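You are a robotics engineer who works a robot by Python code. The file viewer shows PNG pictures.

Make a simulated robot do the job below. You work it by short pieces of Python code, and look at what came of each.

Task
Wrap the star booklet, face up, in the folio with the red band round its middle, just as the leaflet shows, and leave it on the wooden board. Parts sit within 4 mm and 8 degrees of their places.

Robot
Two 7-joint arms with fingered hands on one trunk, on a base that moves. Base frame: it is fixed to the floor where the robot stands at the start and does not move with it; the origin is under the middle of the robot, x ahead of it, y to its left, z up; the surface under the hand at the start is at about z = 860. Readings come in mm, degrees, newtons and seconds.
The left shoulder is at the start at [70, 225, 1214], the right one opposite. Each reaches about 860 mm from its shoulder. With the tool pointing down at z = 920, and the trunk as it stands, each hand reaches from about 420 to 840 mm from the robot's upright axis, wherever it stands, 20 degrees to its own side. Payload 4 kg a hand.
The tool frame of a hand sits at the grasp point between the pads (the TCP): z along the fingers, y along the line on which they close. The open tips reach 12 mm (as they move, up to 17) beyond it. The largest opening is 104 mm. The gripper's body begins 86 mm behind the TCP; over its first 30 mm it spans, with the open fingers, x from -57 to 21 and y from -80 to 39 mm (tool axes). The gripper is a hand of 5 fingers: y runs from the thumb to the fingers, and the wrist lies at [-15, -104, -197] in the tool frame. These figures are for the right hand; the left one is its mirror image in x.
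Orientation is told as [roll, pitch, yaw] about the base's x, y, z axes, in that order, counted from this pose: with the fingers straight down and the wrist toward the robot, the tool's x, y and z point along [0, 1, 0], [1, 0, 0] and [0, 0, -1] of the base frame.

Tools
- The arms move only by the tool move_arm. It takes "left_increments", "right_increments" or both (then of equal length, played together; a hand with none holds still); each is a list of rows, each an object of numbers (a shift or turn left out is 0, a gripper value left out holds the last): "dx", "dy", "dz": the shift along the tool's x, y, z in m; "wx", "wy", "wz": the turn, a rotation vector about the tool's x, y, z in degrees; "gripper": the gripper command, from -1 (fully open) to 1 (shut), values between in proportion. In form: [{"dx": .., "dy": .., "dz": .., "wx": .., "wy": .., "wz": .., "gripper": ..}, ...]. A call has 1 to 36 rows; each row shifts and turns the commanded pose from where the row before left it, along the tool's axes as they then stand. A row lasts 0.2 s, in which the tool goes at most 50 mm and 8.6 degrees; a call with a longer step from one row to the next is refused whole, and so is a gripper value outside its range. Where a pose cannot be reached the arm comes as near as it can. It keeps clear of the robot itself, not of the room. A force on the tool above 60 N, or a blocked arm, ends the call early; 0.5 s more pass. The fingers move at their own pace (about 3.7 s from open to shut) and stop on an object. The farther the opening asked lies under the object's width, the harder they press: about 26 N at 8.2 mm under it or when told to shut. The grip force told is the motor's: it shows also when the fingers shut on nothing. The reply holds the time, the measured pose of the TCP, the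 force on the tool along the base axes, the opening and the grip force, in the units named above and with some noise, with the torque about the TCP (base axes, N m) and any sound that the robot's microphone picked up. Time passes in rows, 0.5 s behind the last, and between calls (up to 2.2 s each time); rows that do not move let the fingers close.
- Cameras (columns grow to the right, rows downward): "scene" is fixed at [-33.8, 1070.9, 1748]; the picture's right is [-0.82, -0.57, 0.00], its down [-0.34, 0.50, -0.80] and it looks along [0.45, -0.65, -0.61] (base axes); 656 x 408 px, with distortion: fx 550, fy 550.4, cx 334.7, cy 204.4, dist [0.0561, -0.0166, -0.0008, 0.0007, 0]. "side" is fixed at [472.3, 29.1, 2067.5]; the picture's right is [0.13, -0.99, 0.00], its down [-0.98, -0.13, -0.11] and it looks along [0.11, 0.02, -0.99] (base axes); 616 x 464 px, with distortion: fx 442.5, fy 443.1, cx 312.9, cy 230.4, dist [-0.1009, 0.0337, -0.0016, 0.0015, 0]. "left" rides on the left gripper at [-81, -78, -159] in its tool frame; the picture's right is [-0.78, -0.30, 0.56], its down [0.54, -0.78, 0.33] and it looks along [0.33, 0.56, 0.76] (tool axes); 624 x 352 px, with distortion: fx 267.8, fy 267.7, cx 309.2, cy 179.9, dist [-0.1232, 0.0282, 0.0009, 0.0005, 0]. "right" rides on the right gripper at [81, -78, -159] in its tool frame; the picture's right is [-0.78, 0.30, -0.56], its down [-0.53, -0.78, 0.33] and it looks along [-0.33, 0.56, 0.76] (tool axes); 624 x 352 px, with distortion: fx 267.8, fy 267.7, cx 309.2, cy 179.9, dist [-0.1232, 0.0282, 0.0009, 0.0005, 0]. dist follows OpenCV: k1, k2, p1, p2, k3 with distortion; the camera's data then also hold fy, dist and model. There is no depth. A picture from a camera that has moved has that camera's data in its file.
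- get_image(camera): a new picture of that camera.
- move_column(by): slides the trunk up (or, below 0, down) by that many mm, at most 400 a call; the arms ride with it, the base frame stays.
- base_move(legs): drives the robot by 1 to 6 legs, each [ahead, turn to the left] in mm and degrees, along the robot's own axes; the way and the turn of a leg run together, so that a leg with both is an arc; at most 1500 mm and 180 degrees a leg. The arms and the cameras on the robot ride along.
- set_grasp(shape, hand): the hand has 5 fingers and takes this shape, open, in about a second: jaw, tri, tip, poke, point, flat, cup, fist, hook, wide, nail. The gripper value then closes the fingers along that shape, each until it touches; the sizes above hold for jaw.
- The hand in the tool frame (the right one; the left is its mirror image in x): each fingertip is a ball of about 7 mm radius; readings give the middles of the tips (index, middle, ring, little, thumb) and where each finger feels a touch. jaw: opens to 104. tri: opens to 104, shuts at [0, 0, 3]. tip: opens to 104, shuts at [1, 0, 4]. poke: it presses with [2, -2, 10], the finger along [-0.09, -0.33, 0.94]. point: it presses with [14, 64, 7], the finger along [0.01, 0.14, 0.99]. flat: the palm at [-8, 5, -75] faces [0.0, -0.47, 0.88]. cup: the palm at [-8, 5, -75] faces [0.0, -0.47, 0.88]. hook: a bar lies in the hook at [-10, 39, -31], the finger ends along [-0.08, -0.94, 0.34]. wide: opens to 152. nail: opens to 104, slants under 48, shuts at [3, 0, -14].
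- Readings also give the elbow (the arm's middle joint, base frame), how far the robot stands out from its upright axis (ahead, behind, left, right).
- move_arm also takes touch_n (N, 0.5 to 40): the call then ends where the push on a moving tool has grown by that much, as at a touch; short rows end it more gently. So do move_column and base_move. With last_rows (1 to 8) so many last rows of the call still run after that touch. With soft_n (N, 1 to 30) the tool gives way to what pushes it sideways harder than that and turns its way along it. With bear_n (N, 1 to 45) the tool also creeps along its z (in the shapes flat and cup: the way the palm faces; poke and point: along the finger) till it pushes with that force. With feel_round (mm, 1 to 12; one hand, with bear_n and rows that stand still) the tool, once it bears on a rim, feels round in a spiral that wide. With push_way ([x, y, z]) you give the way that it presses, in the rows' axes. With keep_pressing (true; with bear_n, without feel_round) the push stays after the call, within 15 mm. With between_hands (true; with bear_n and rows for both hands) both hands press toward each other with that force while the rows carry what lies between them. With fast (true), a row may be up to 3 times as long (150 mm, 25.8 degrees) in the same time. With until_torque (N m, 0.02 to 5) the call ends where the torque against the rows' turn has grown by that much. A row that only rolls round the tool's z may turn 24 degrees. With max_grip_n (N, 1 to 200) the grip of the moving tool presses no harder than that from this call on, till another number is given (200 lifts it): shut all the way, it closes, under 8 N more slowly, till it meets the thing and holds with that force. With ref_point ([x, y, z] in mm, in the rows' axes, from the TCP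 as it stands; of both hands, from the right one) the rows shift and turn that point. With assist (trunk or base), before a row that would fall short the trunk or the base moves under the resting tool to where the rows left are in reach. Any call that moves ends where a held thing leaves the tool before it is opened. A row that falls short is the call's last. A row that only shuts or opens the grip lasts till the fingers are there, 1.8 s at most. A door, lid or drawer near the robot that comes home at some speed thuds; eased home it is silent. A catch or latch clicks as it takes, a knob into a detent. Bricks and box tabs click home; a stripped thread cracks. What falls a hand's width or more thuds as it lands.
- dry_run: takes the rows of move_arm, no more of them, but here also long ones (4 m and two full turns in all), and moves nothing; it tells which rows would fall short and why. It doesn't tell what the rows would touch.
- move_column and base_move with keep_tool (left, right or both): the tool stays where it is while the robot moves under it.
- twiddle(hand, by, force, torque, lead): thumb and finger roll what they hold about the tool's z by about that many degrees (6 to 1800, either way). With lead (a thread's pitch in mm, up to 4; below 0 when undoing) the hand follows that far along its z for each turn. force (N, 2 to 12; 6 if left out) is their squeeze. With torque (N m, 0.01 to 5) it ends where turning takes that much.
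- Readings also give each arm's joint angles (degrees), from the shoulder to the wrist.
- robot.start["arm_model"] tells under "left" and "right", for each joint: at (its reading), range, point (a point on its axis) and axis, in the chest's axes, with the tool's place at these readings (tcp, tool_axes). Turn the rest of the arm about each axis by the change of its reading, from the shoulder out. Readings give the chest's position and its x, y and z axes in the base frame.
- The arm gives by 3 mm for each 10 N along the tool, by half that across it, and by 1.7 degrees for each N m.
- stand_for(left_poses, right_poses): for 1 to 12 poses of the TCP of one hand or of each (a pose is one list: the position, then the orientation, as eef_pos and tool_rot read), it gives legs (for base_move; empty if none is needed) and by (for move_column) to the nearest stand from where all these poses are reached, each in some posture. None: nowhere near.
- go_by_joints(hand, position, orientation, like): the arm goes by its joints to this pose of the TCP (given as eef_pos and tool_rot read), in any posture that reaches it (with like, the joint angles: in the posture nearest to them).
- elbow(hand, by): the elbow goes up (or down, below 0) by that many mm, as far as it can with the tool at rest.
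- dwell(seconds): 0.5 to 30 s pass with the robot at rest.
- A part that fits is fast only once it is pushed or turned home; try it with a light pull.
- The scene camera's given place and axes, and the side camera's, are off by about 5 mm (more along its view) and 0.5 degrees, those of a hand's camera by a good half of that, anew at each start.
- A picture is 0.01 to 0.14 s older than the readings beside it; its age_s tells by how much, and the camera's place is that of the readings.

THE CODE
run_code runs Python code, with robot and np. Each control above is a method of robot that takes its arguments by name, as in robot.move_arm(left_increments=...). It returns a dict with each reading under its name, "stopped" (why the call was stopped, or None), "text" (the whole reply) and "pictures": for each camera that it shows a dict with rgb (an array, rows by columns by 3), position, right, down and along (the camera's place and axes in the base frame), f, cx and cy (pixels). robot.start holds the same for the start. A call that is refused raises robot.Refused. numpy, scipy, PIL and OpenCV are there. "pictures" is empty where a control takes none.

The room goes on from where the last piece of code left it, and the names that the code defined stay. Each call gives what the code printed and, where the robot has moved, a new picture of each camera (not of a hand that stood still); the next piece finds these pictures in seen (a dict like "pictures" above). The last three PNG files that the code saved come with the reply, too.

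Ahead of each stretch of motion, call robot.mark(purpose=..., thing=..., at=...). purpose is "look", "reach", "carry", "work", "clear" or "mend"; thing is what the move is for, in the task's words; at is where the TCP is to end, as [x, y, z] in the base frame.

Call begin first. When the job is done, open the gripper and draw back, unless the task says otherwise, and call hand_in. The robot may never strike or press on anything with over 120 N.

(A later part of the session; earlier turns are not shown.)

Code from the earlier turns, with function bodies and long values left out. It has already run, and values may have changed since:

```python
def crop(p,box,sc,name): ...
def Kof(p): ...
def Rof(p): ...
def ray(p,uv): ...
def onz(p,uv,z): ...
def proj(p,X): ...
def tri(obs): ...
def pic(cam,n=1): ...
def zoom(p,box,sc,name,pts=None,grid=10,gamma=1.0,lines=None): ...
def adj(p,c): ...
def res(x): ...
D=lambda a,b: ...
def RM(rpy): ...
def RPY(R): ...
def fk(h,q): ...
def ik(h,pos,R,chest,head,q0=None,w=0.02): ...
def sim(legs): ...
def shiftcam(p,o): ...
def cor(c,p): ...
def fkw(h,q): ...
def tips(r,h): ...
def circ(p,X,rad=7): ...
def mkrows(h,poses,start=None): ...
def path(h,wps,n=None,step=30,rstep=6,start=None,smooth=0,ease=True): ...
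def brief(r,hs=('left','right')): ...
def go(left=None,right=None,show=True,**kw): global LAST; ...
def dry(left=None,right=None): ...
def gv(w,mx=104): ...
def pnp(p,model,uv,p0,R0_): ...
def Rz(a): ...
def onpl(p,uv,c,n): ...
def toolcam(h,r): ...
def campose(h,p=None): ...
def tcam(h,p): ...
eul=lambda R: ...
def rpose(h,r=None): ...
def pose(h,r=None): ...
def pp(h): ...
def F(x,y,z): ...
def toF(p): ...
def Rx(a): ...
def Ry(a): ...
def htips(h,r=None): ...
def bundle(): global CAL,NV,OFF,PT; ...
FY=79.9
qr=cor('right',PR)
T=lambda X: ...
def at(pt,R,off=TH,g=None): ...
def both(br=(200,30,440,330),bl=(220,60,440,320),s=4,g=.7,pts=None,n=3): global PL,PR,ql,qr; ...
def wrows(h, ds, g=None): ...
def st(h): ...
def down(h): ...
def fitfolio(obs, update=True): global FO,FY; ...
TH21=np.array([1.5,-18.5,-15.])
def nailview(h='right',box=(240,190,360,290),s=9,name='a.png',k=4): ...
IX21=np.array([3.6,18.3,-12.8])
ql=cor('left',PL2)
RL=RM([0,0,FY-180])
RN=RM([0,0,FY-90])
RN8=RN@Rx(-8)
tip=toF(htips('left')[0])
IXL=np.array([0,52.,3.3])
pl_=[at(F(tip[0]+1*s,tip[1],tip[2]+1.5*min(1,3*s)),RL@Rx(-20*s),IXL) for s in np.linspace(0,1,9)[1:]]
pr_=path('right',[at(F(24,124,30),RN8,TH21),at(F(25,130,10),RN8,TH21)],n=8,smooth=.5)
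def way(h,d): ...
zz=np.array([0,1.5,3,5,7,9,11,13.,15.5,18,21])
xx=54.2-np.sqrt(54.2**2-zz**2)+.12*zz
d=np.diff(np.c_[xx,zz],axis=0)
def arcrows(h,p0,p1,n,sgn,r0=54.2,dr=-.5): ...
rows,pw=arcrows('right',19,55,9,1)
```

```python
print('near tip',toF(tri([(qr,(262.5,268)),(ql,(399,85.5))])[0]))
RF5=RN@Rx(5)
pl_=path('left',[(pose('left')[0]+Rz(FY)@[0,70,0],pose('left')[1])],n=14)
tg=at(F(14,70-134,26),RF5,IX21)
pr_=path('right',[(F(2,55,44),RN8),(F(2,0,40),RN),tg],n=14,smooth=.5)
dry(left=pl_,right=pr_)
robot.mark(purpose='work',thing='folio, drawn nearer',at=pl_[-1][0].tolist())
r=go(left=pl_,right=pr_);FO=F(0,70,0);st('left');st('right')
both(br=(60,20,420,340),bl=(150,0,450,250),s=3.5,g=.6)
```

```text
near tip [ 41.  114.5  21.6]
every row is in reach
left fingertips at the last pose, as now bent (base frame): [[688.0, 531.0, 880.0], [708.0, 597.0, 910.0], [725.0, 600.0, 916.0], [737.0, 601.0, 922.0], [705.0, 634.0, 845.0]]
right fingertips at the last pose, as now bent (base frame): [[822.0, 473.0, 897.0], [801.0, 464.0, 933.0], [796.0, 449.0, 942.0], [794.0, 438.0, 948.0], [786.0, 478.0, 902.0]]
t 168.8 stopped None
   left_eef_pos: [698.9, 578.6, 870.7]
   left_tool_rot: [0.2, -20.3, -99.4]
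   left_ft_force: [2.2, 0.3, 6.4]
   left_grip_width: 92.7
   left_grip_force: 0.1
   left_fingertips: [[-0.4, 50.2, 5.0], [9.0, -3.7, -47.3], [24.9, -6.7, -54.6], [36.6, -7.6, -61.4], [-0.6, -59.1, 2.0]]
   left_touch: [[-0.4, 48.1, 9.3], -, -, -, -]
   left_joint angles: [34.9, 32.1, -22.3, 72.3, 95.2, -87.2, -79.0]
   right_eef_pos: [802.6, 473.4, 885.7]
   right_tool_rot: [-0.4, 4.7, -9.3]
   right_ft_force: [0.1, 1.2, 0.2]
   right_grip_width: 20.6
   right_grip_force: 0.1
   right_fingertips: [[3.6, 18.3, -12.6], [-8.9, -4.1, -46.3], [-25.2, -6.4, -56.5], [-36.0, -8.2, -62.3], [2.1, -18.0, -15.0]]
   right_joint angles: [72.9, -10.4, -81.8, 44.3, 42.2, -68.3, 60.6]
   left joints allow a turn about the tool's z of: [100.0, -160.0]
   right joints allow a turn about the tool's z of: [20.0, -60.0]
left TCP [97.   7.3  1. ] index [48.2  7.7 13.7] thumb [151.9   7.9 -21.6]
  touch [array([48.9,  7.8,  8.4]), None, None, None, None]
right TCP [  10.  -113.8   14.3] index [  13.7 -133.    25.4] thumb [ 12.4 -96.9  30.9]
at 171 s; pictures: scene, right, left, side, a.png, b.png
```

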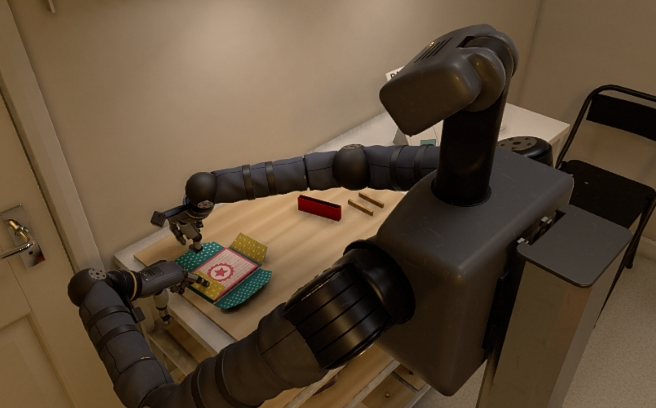

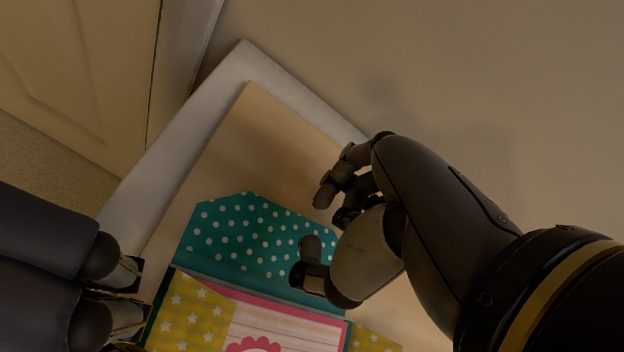

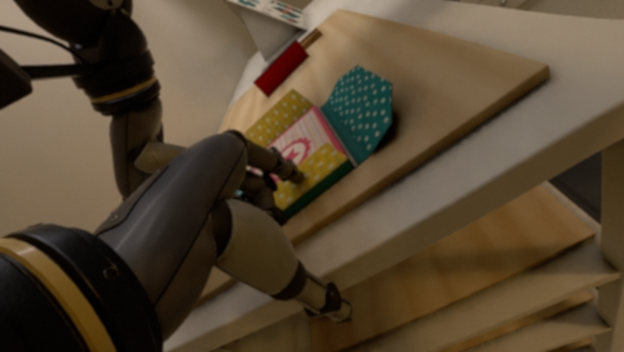

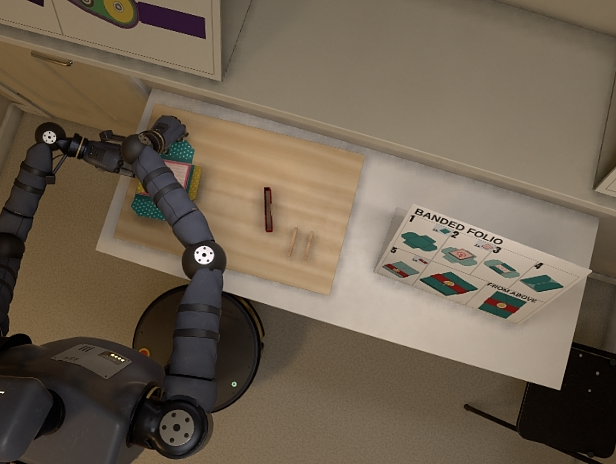

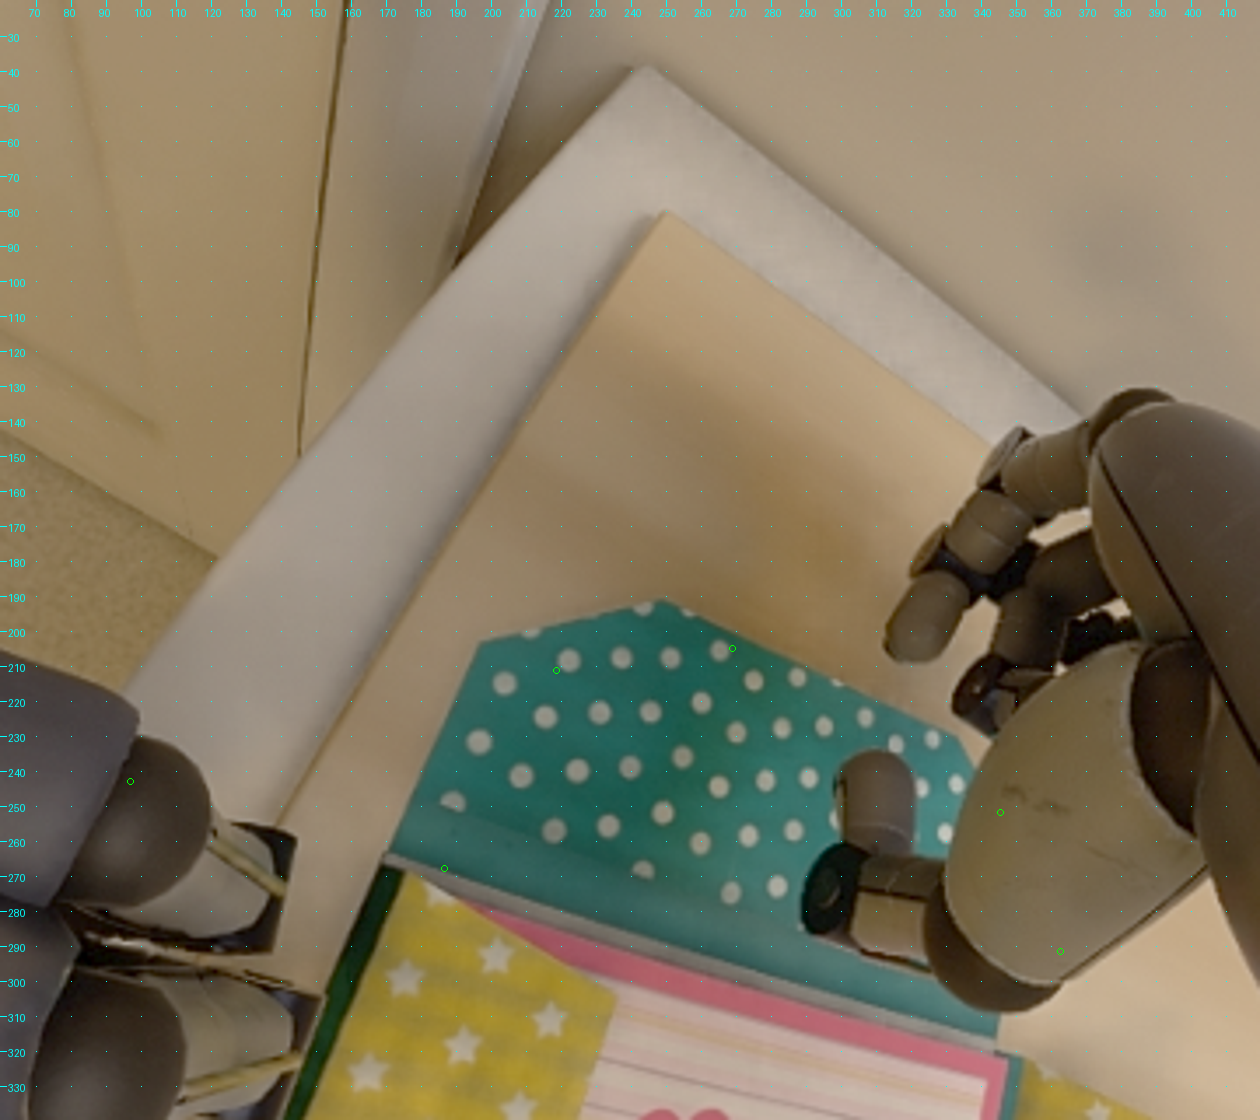

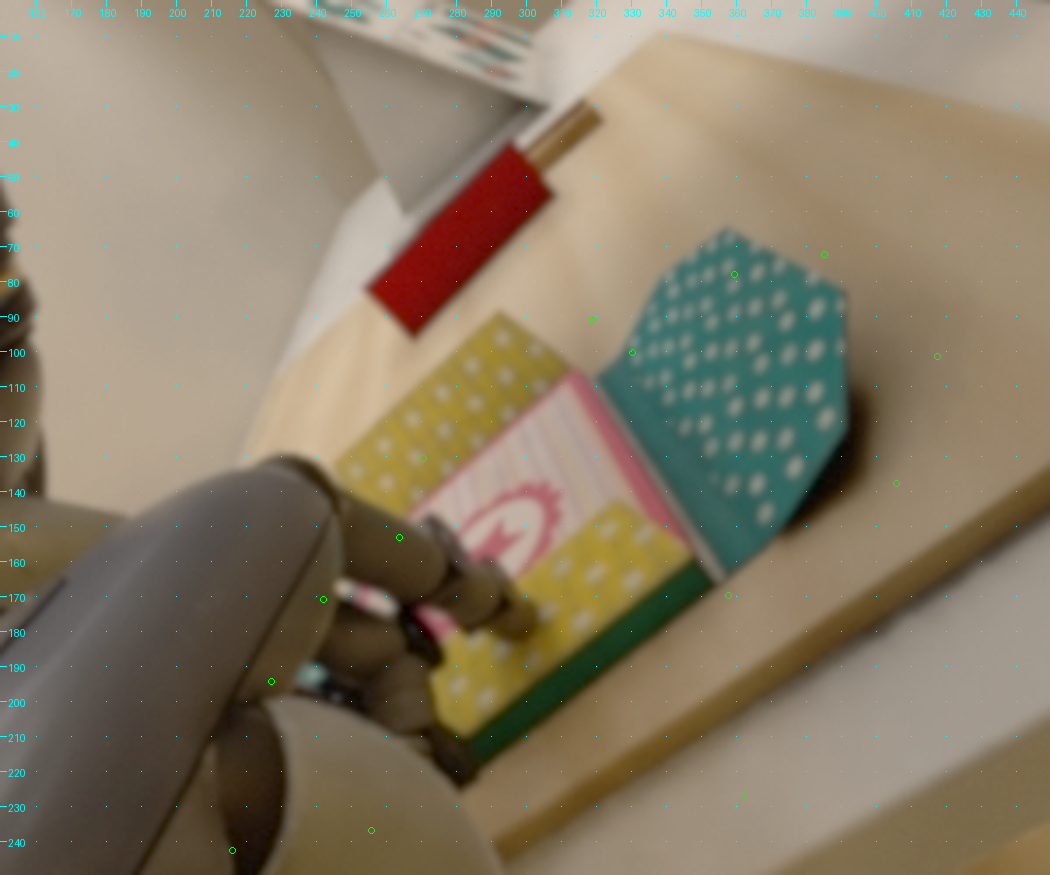

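```python
fitfolio([(qr,'bFL',(169,263.5)),(qr,'f1',(197,202.7)),(qr,'f2',(249.3,190.5)),(qr,'f3',(332,229.8)),(qr,'bFR',(344.3,317)),(ql,'bNL',(355.5,166.5))])
BEa,BEb=onz(qr,(249.5,79.5),869),onz(qr,(140,254),869);print('board',BEa,BEb,np.degrees(np.arctan2(*(BEa-BEb)[[1,0]])),[onz(ql,uv,869) for uv in [(287,240),(449,132.5)]])
print('table',onz(qr,(244.5,38),860),onz(qr,(97,215),860),toF(BEb))
RN=RM([0,0,FY-90]);RF5=RN@Rx(5)
r=go(left=[dict(dx=0.)]*2,bear_n=5,keep_pressing=True,push_way=down('left'),show=False)
tg=at(F(18,-131,9.5),RF5,IX21)
robot.mark(purpose='reach',thing='far long flap of the folio',at=tg[0].tolist())
pr_=path('right',[at(F(18,-131,16),RF5,IX21),tg],n=5,smooth=.1);dry(right=pr_)
r=go(right=pr_);st('right')
both(br=(150,100,420,340),bl=(0,0,450,250),s=3,g=.6)
```

```text
folio [695.8 483.7  87.8 870.2] moved [ 4.  -7.2] 7.15 res 2.17
board [909.2 550.7 869. ] [752.7 569.2 869. ] -6.772808679145241 [array([721.2, 570.6, 869. ]), array([585.2, 588.5, 869. ])]
table [959.  570.7 860. ] [766.5 601.2 860. ] [ 87.7 -53.6  -1. ]
every row is in reach
right fingertips at the last pose, as now bent (base frame): [[828.0, 496.0, 881.0], [808.0, 485.0, 917.0], [805.0, 469.0, 926.0], [805.0, 458.0, 932.0], [792.0, 497.0, 886.0]]
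t 175.3 stopped None
   right_eef_pos: [809.9, 495.0, 870.2]
   right_tool_rot: [-0.2, 5.1, -2.6]
   right_ft_force: [0.0, 0.0, -0.1]
   right_grip_width: 20.6
   right_grip_force: 0.1
   right_fingertips: [[3.6, 18.3, -12.6], [-8.9, -4.1, -46.3], [-25.2, -6.4, -56.5], [-36.0, -8.2, -62.3], [2.1, -18.0, -15.0]]
   right_joint angles: [73.3, -15.3, -85.2, 34.6, 48.2, -60.5, 52.1]
   right joints allow a turn about the tool's z of: [10.0, -40.0]
right TCP [  15.6 -112.8   -0.9] index [  18.9 -132.2   10. ] thumb [ 17.5 -96.2  15.6]
at 177 s; pictures: scene, right, side, a.png, b.png
```

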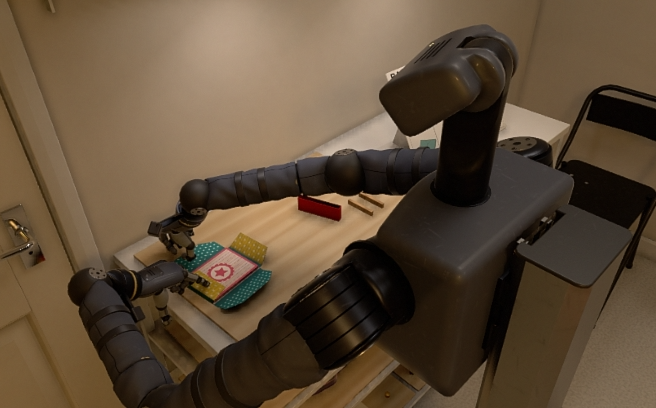

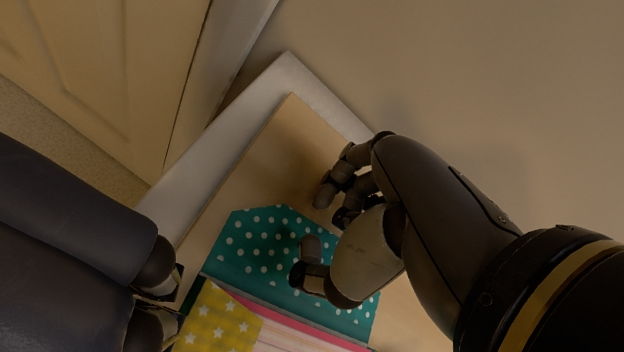

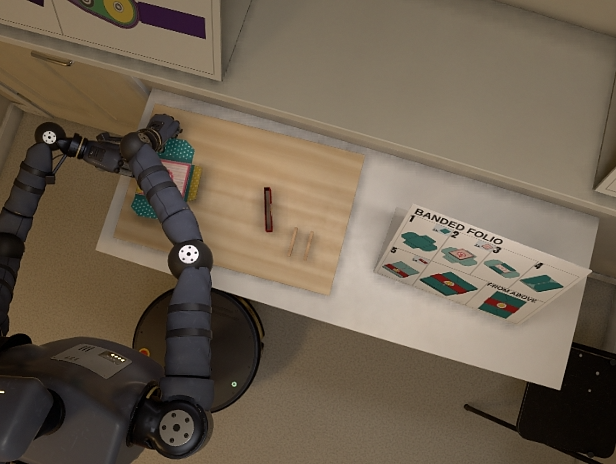

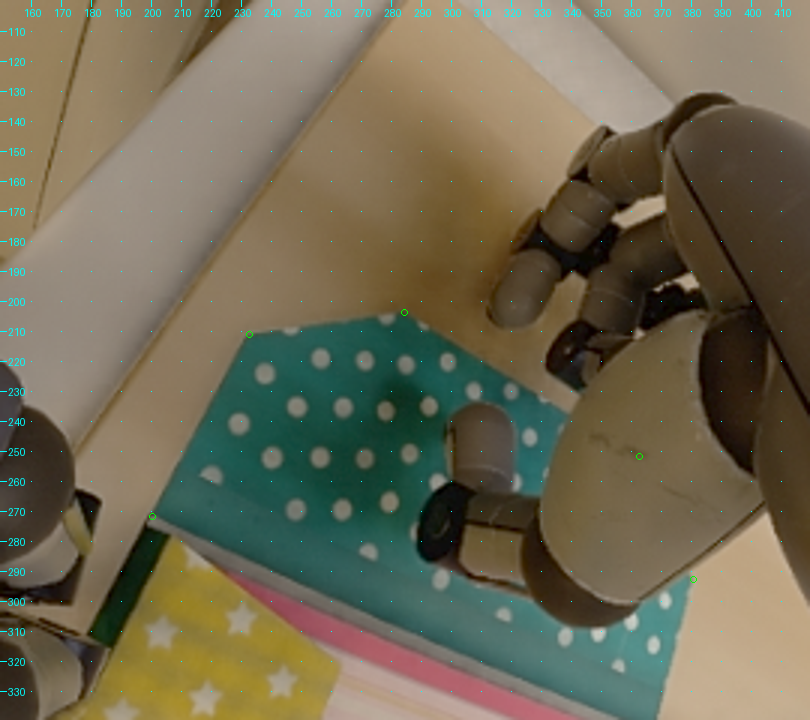

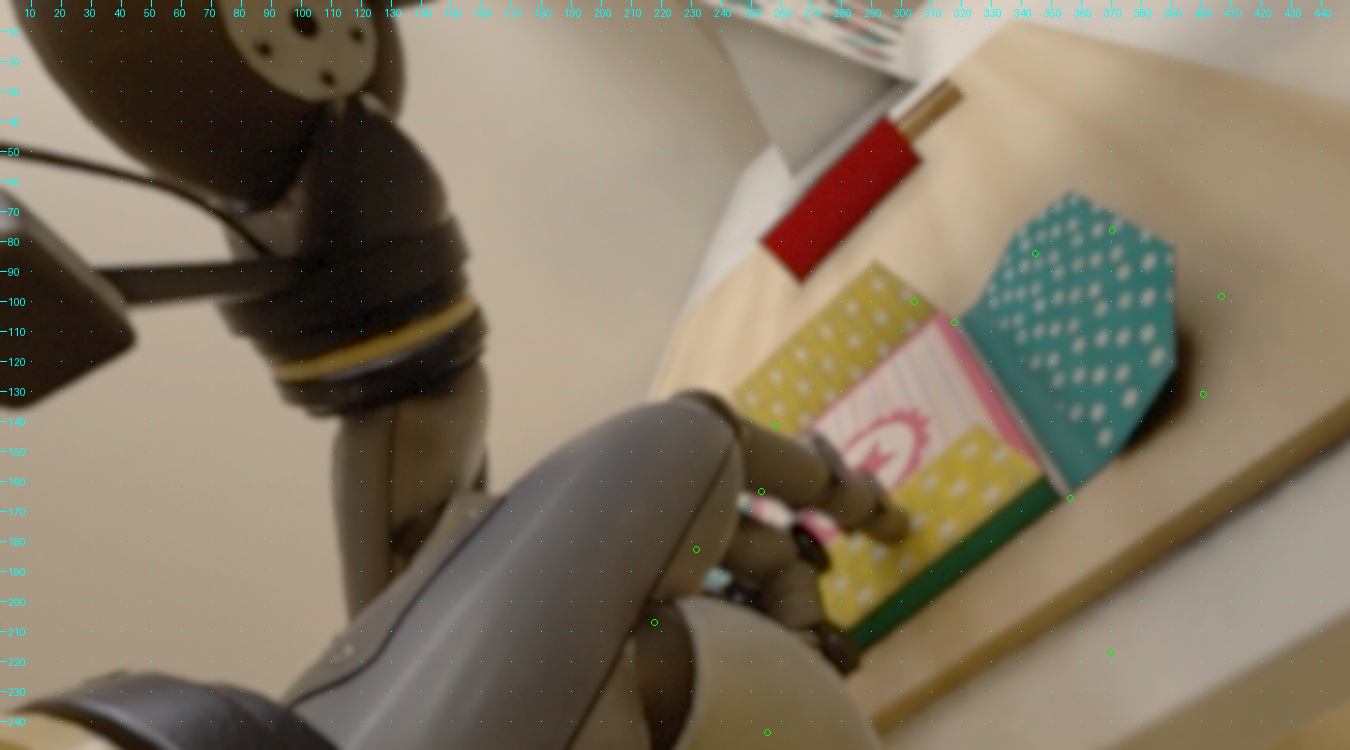

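```python
robot.mark(purpose='work',thing='far long flap of the folio',at=at(F(18,-92,56),RF5,IX21)[0].tolist())
r=go(right=wrows('right',[[0,1,-3],[0,.5,-1],[0,.5,0],[0,1,0],[0,1.5,0],[0,1.5,0],[0,1.5,0],[0,1.5,0],[0,1.5,0]]),bear_n=3,push_way=down('right'),show=('left','right'));st('right')
nailview(name='a.png',box=(220,140,380,300),s=6,k=0)
```

```text
t 179.5 stopped None
   left_eef_pos: [696.0, 581.1, 869.8]
   left_tool_rot: [0.0, -19.7, -99.2]
   left_ft_force: [1.1, 0.8, 4.2]
   left_still pressing with: 5
   left_grip_width: 91.0
   left_grip_force: 0.1
   left_fingertips: [[-1.7, 51.7, 4.5], [9.0, -3.7, -47.3], [24.9, -6.7, -54.6], [36.6, -7.6, -61.4], [-0.6, -59.1, 2.0]]
   left_touch: [[-0.7, 50.4, 7.9], -, -, -, -]
   left_joint angles: [35.0, 32.3, -22.5, 72.6, 94.8, -87.4, -78.5]
   right_eef_pos: [800.7, 495.9, 863.6]
   right_tool_rot: [0.1, 4.9, -2.5]
   right_ft_force: [2.8, 0.4, 3.3]
   right_grip_width: 21.5
   right_grip_force: 0.1
   right_fingertips: [[2.1, 17.8, -14.0], [-8.9, -4.1, -46.3], [-25.2, -6.4, -56.5], [-36.0, -8.2, -62.3], [2.1, -18.0, -15.0]]
   right_touch: [[2.8, 19.8, -6.7], -, -, -, -]
   right_joint angles: [72.3, -12.8, -85.7, 40.1, 46.4, -61.4, 55.3]
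   right joints allow a turn about the tool's z of: [10.0, -50.0]
right TCP [  14.6 -104.1   -6.3] index [  16.6 -122.7    6.4] thumb [ 16.8 -87.3  10.4]
  touch [array([  17.4, -124.2,   -1. ]), None, None, None, None]
at 181 s; pictures: scene, right, side, a.png
```

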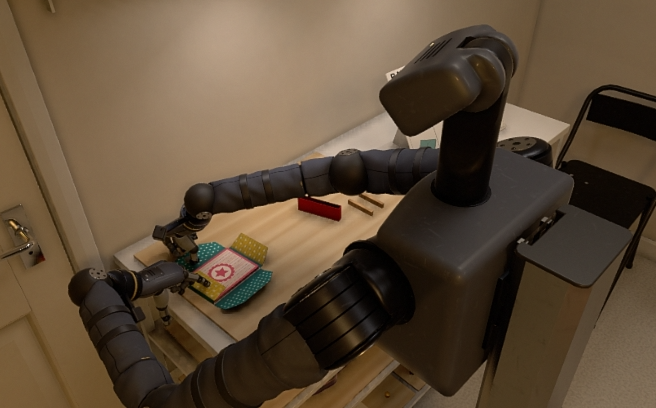

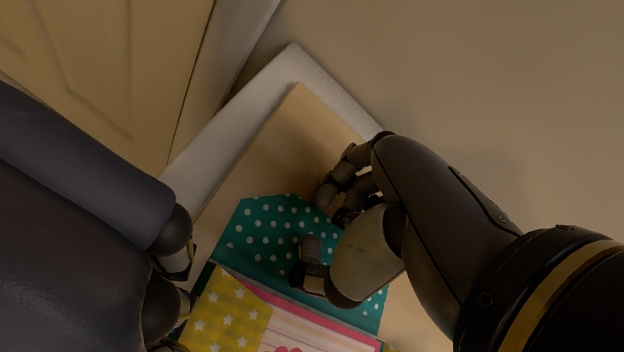

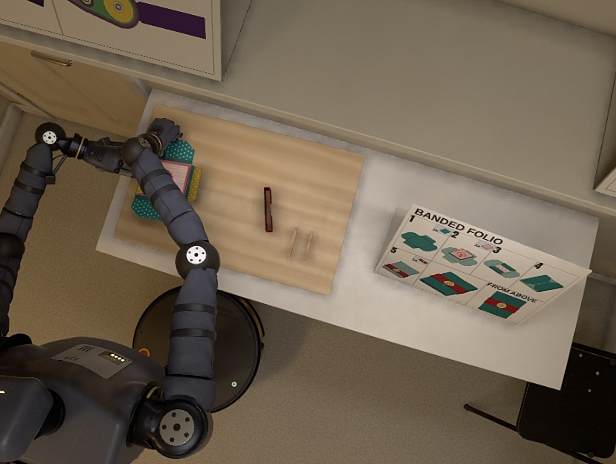

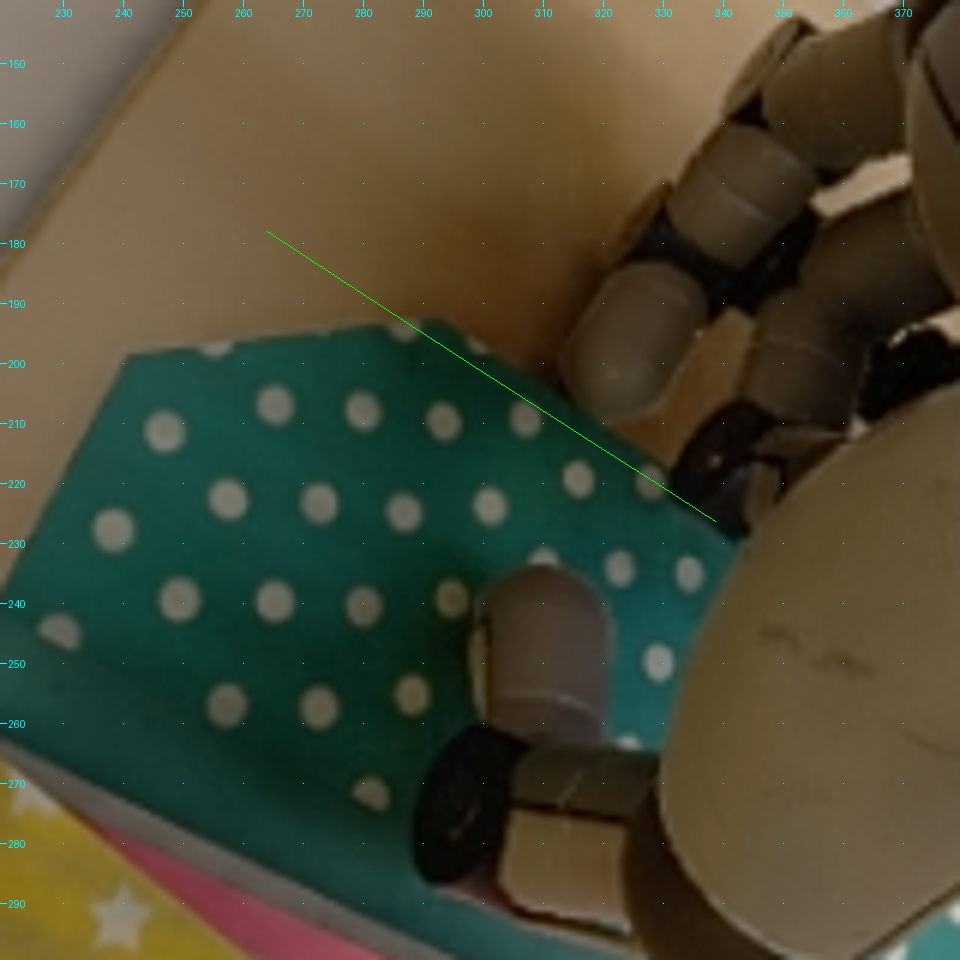

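```python
zz=np.array([0,1.5,3,5,7,9,11,13.,15.5,18,21]);xx=54.2-np.sqrt(54.2**2-zz**2)+.15*zz
d=np.diff(np.c_[xx,zz],axis=0)
r=go(right=wrows('right',[[0,1,0],[0,.5,0]]+[[0,a,b] for a,b in d]),bear_n=4,push_way=way('right',[0,1,0]),show=('left','right'));st('right')
nailview(name='a.png',box=(170,120,400,340),s=5,k=0)
zoom(pic('scene',3),(140,210,290,320),7,'b.png',gamma=.6)
```

```text
t 185.8 stopped None
   left_eef_pos: [695.5, 578.9, 869.0]
   left_tool_rot: [-0.2, -19.9, -99.6]
   left_ft_force: [-2.7, -0.3, 6.1]
   left_still pressing with: 5
   left_grip_width: 91.4
   left_grip_force: 0.0
   left_fingertips: [[-1.0, 50.4, 4.1], [9.0, -3.7, -47.3], [24.9, -6.7, -54.6], [36.6, -7.6, -61.4], [-0.6, -59.1, 2.0]]
   left_touch: [[-0.8, 48.6, 9.0], -, -, -, -]
   left_joint angles: [35.1, 32.2, -22.5, 72.6, 95.0, -87.6, -78.6]
   right_eef_pos: [793.5, 493.4, 882.7]
   right_tool_rot: [0.1, 5.0, -2.6]
   right_ft_force: [4.7, -0.3, 1.3]
   right_grip_width: 21.5
   right_grip_force: 0.0
   right_fingertips: [[2.1, 17.8, -14.0], [-8.9, -4.1, -46.3], [-25.2, -6.4, -56.5], [-36.0, -8.2, -62.3], [2.1, -18.0, -15.0]]
   right_touch: [[-1.8, 13.2, -8.0], -, -, -, -]
   right_joint angles: [73.6, -10.7, -84.8, 45.5, 46.4, -65.0, 56.8]
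   right joints allow a turn about the tool's z of: [20.0, -60.0]
right TCP [ 13.  -98.7  13.9] index [  15.  -117.6   26.3] thumb [ 15.2 -82.   30.5]
  touch [array([  11.2, -112.5,   20.7]), None, None, None, None]
at 188 s; pictures: scene, right, side, a.png, b.png
```

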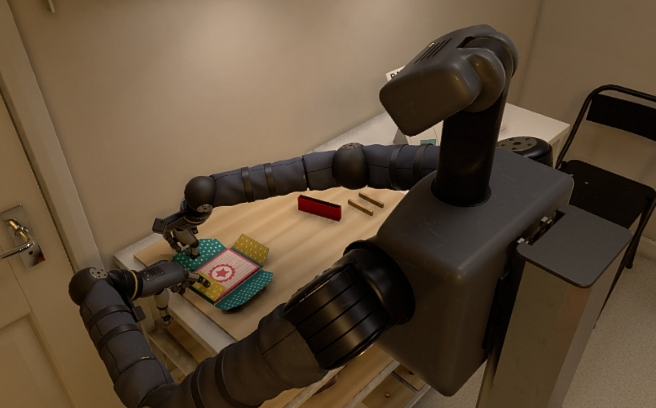

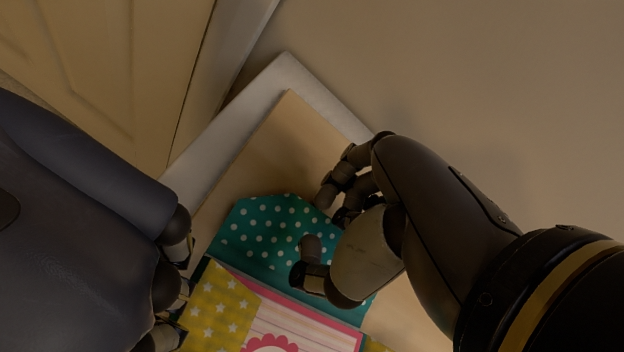

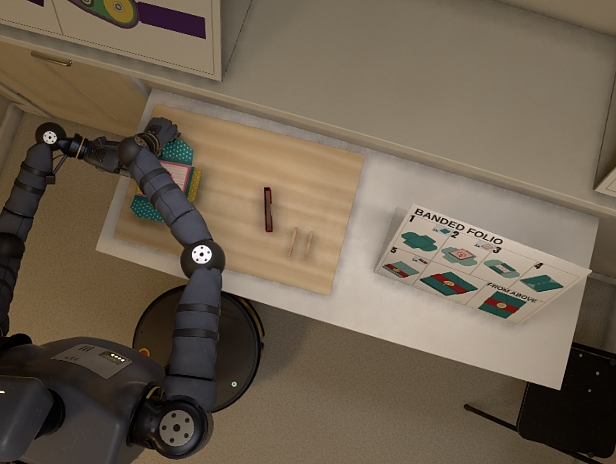

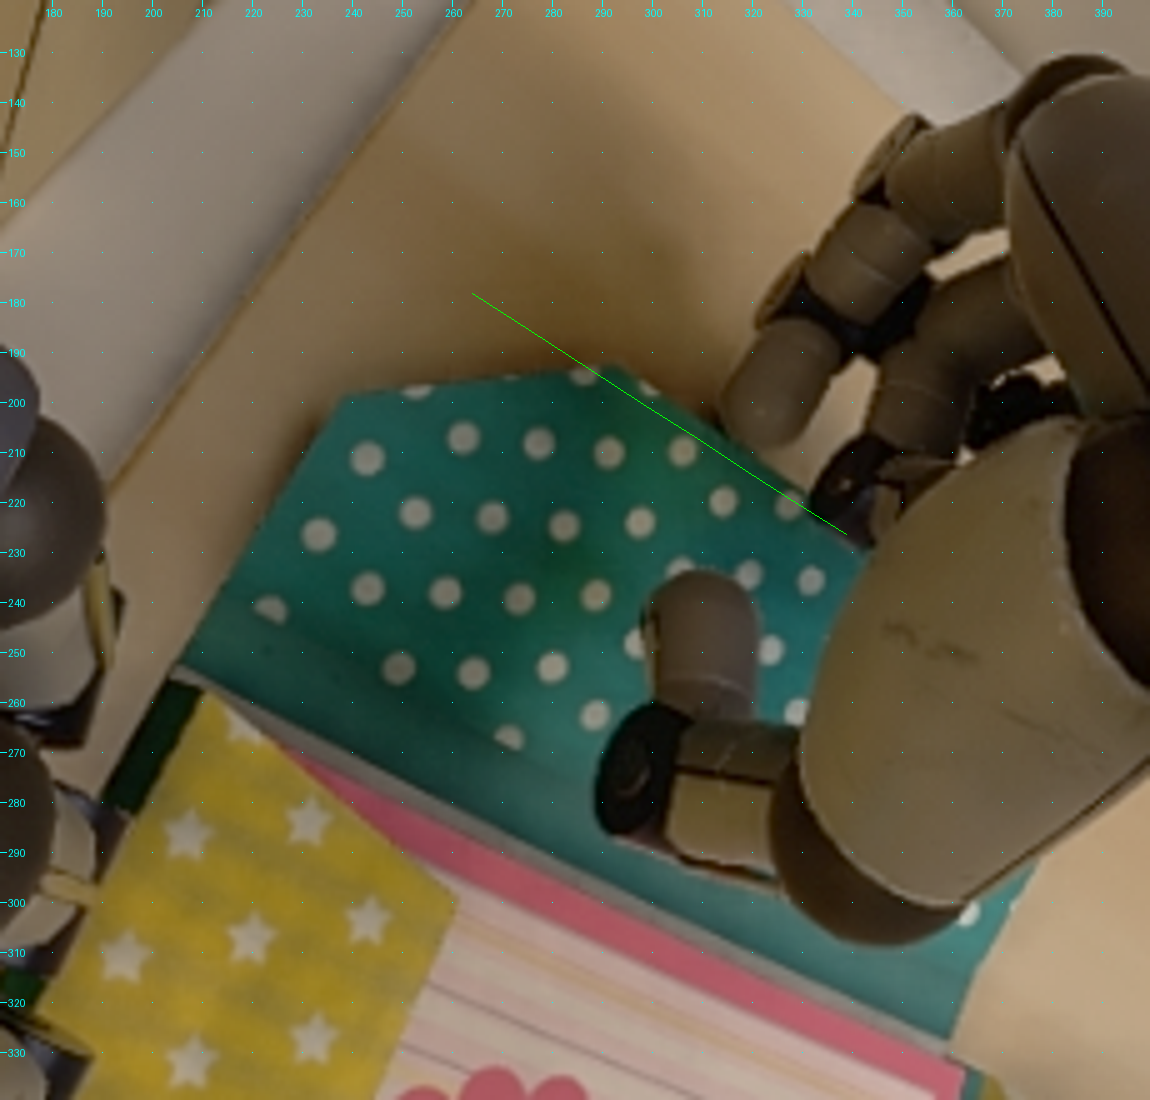

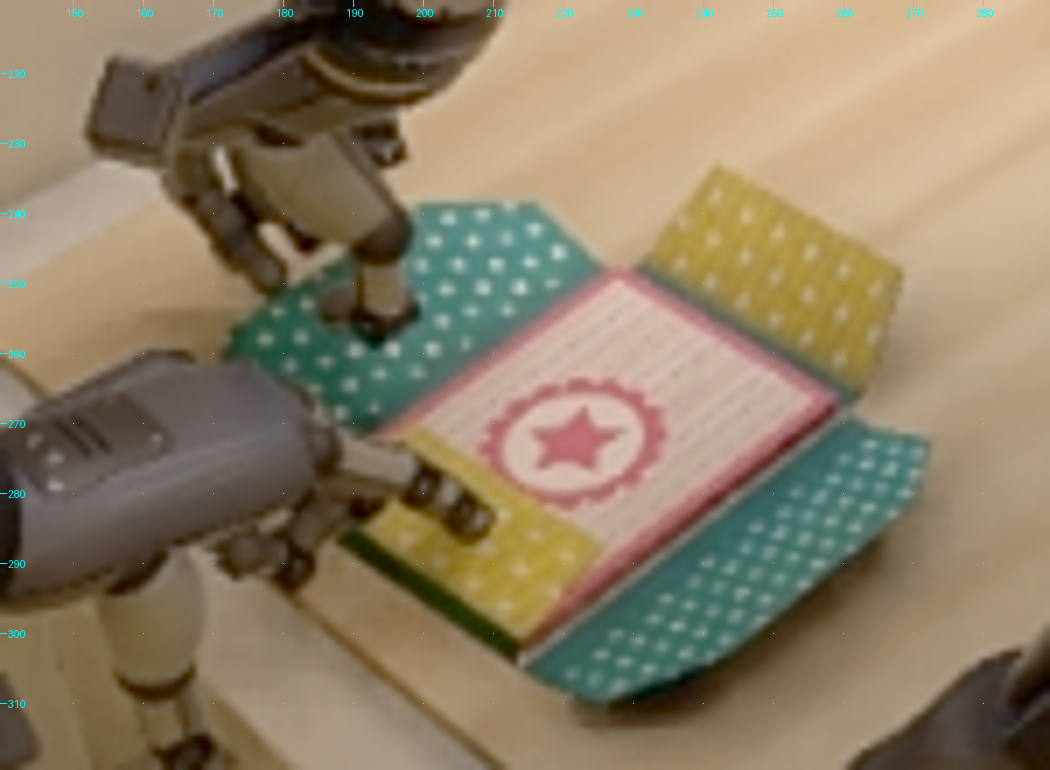

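```python
rows,pw=arcrows('right',22,78,14,-1,dr=-1.5)
print(robot.dry_run(right_increments=rows)['text'])
r=go(right=rows,bear_n=4,push_way=pw,show=('left','right'));st('right')
nailview(name='a.png',box=(170,120,400,340),s=5,k=0)
zoom(pic('scene',3),(140,210,290,320),7,'b.png',gamma=.6)
```

```text
every row is in reach
right fingertips at the last pose, as now bent (base frame): [[772.0, 499.0, 926.0], [753.0, 488.0, 961.0], [750.0, 472.0, 971.0], [749.0, 461.0, 977.0], [737.0, 499.0, 931.0]]
t 193.2 stopped None
   left_eef_pos: [695.0, 578.5, 869.4]
   left_tool_rot: [-0.1, -19.7, -99.6]
   left_ft_force: [-1.4, 1.5, 5.8]
   left_still pressing with: 5
   left_grip_width: 92.3
   left_grip_force: 0.0
   left_fingertips: [[0.7, 51.5, 3.8], [9.0, -3.7, -47.3], [24.9, -6.7, -54.6], [36.6, -7.6, -61.4], [-0.6, -59.1, 2.0]]
   left_touch: [[0.1, 48.9, 9.0], -, -, -, -]
   left_joint angles: [35.1, 32.2, -22.5, 72.7, 94.9, -87.7, -78.5]
   right_eef_pos: [752.8, 496.4, 914.9]
   right_tool_rot: [0.1, 5.2, -2.6]
   right_ft_force: [0.9, -0.5, 0.2]
   right_grip_width: 20.8
   right_grip_force: 0.0
   right_fingertips: [[2.7, 18.3, -14.8], [-8.9, -4.1, -46.3], [-25.2, -6.4, -56.5], [-36.0, -8.2, -62.3], [2.1, -18.0, -15.0]]
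   right_touch: [[2.9, 12.1, -10.4], -, -, -, -]
   right_joint angles: [74.8, -4.2, -84.1, 63.5, 44.8, -74.3, 64.6]
   right joints allow a turn about the tool's z of: [40.0, -80.0]
right TCP [ 14.8 -57.4  43.3] index [ 17.2 -77.   56.4] thumb [ 16.9 -40.9  59.8]
  touch [array([ 17.5, -70.7,  52.5]), None, None, None, None]
at 195 s; pictures: scene, right, side, a.png, b.png
```

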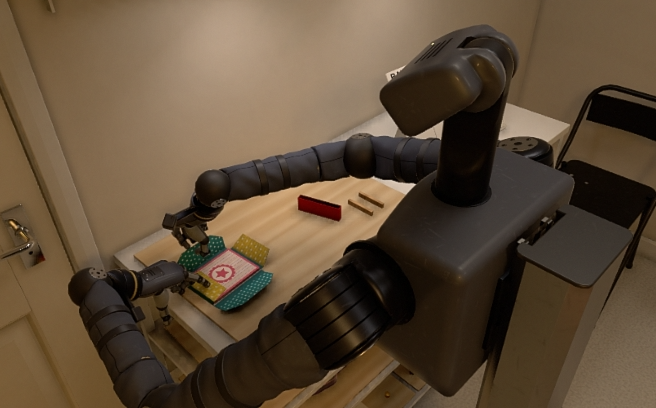

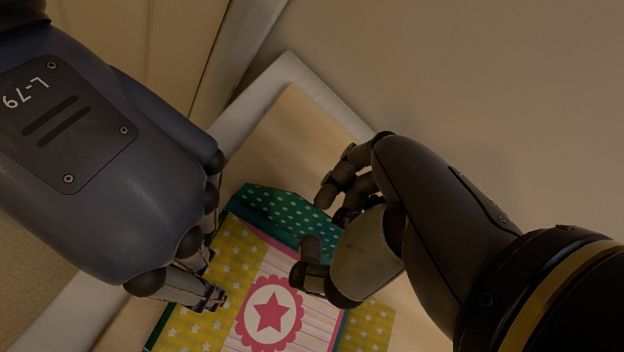

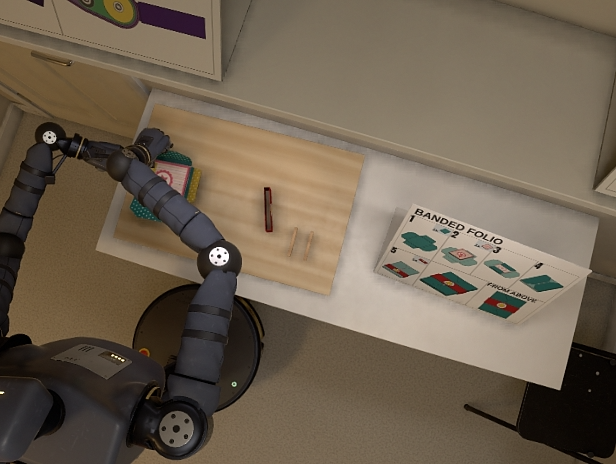

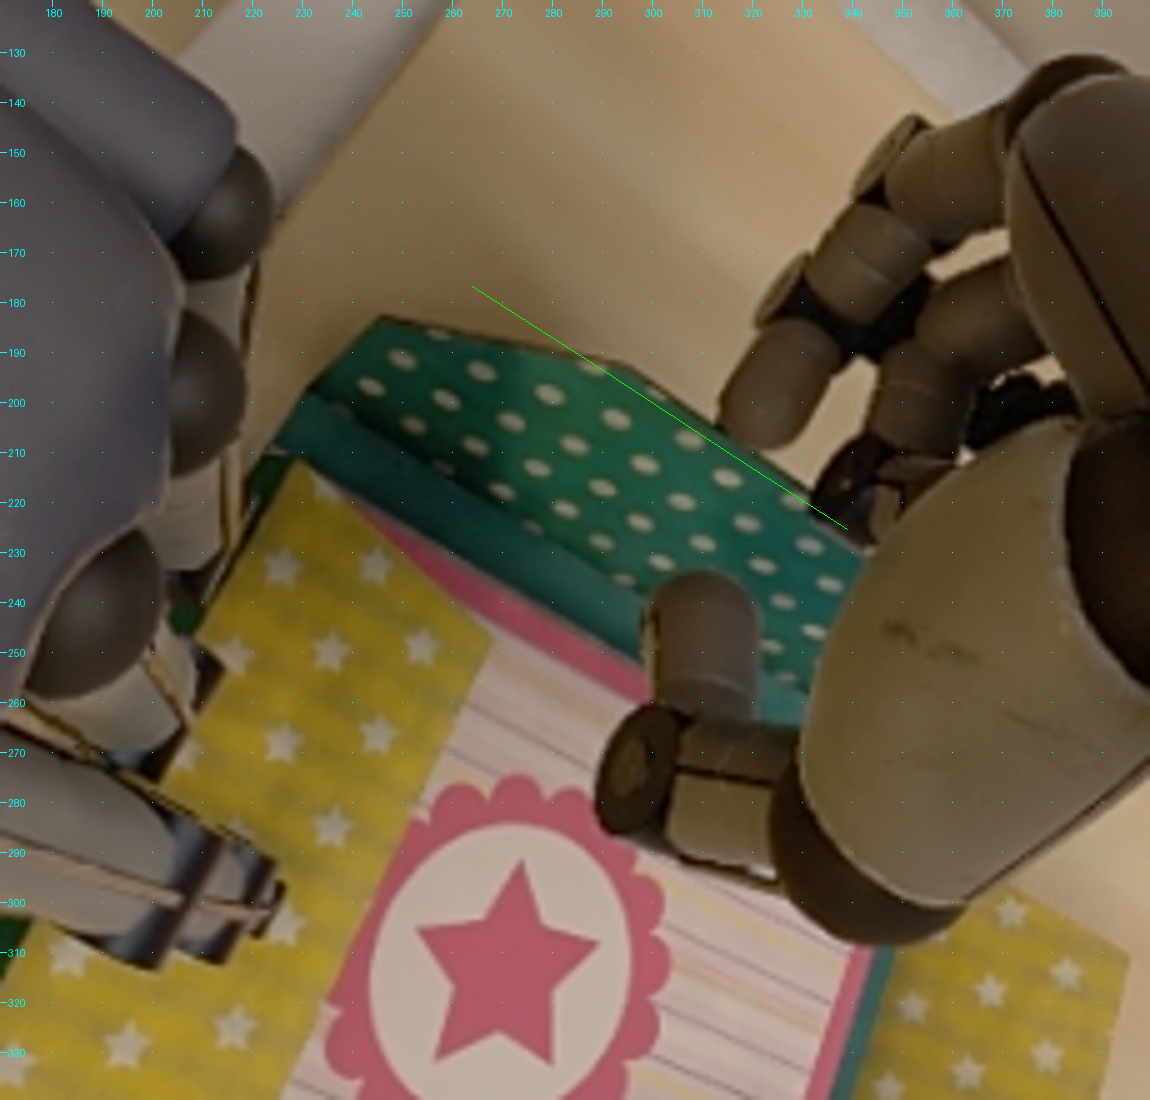

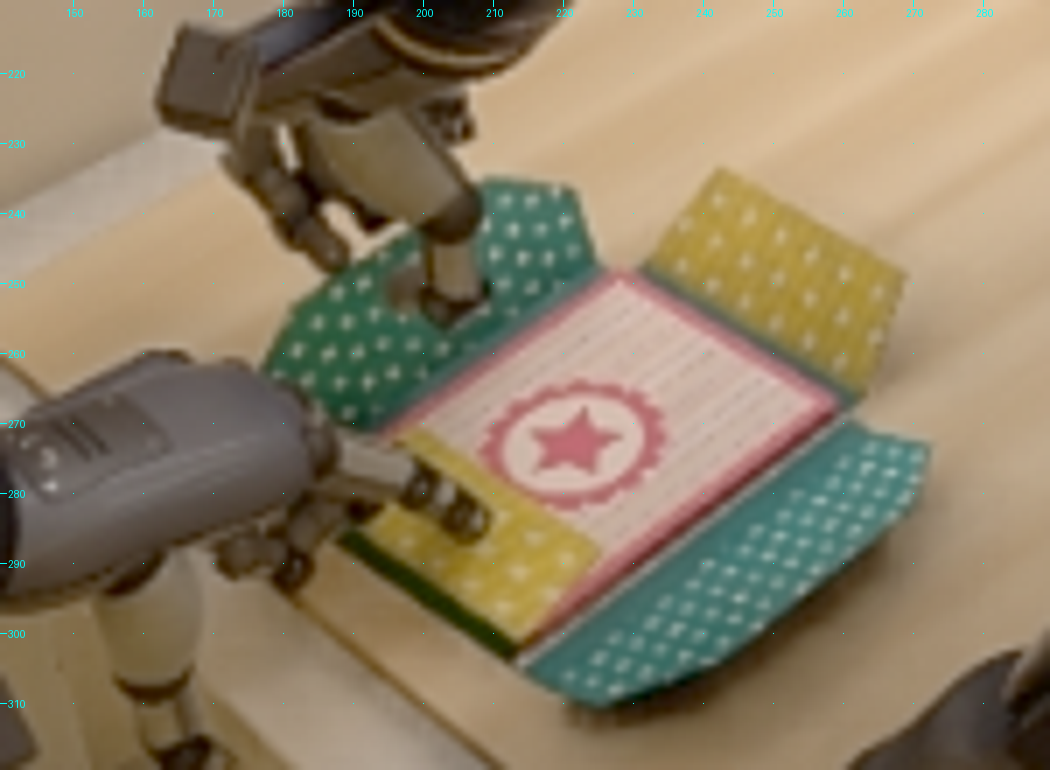

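```python
RR=RM([0,0,FY]);RR15=RR@Rx(-15);TH44=np.array([1.5,-30,-15.]);IX44=np.array([1,29,-14.])
tg=at(F(-128,-26,21),RR15,TH44,gv(44))
robot.mark(purpose='reach',thing='right short flap of the folio',at=tg[0].tolist())
p,R=pose('right')
pr_=path('right',[(F(10,-58,60),R),(F(-60,-42,62),RM([0,0,FY-50])@Rx(-4),gv(44)),at(F(-128,-26,55),RR15,TH44,gv(44)),tg],step=14,rstep=6,smooth=1)
print(len(pr_));dry(right=pr_)
r=go(right=pr_);st('right')
both(br=(150,0,440,320),bl=(150,0,450,250),s=4,g=.6)
```

```text
20
every row is in reach
right fingertips at the last pose, as now bent (base frame): [[718.0, 401.0, 904.0], [728.0, 371.0, 930.0], [744.0, 366.0, 938.0], [755.0, 363.0, 944.0], [717.0, 366.0, 896.0]]
t 200.4 stopped None
   right_eef_pos: [720.1, 388.6, 885.9]
   right_tool_rot: [-0.2, -14.6, 88.1]
   right_ft_force: [-1.3, -0.1, -0.2]
   right_grip_width: 43.7
   right_grip_force: 0.1
   right_fingertips: [[1.4, 29.7, -13.8], [-8.9, -4.1, -46.3], [-25.2, -6.4, -56.5], [-36.0, -8.2, -62.3], [0.8, -29.0, -14.6]]
   right_joint angles: [64.7, 16.4, -69.7, 54.8, 112.7, -65.9, -75.5]
   right joints allow a turn about the tool's z of: [40.0, -30.0]
right TCP [-95.  -28.   15.6] index [-69.8 -26.2  36.3] thumb [-126.8  -27.2   22.2]
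at 202 s; pictures: scene, right, side, a.png, b.png
```

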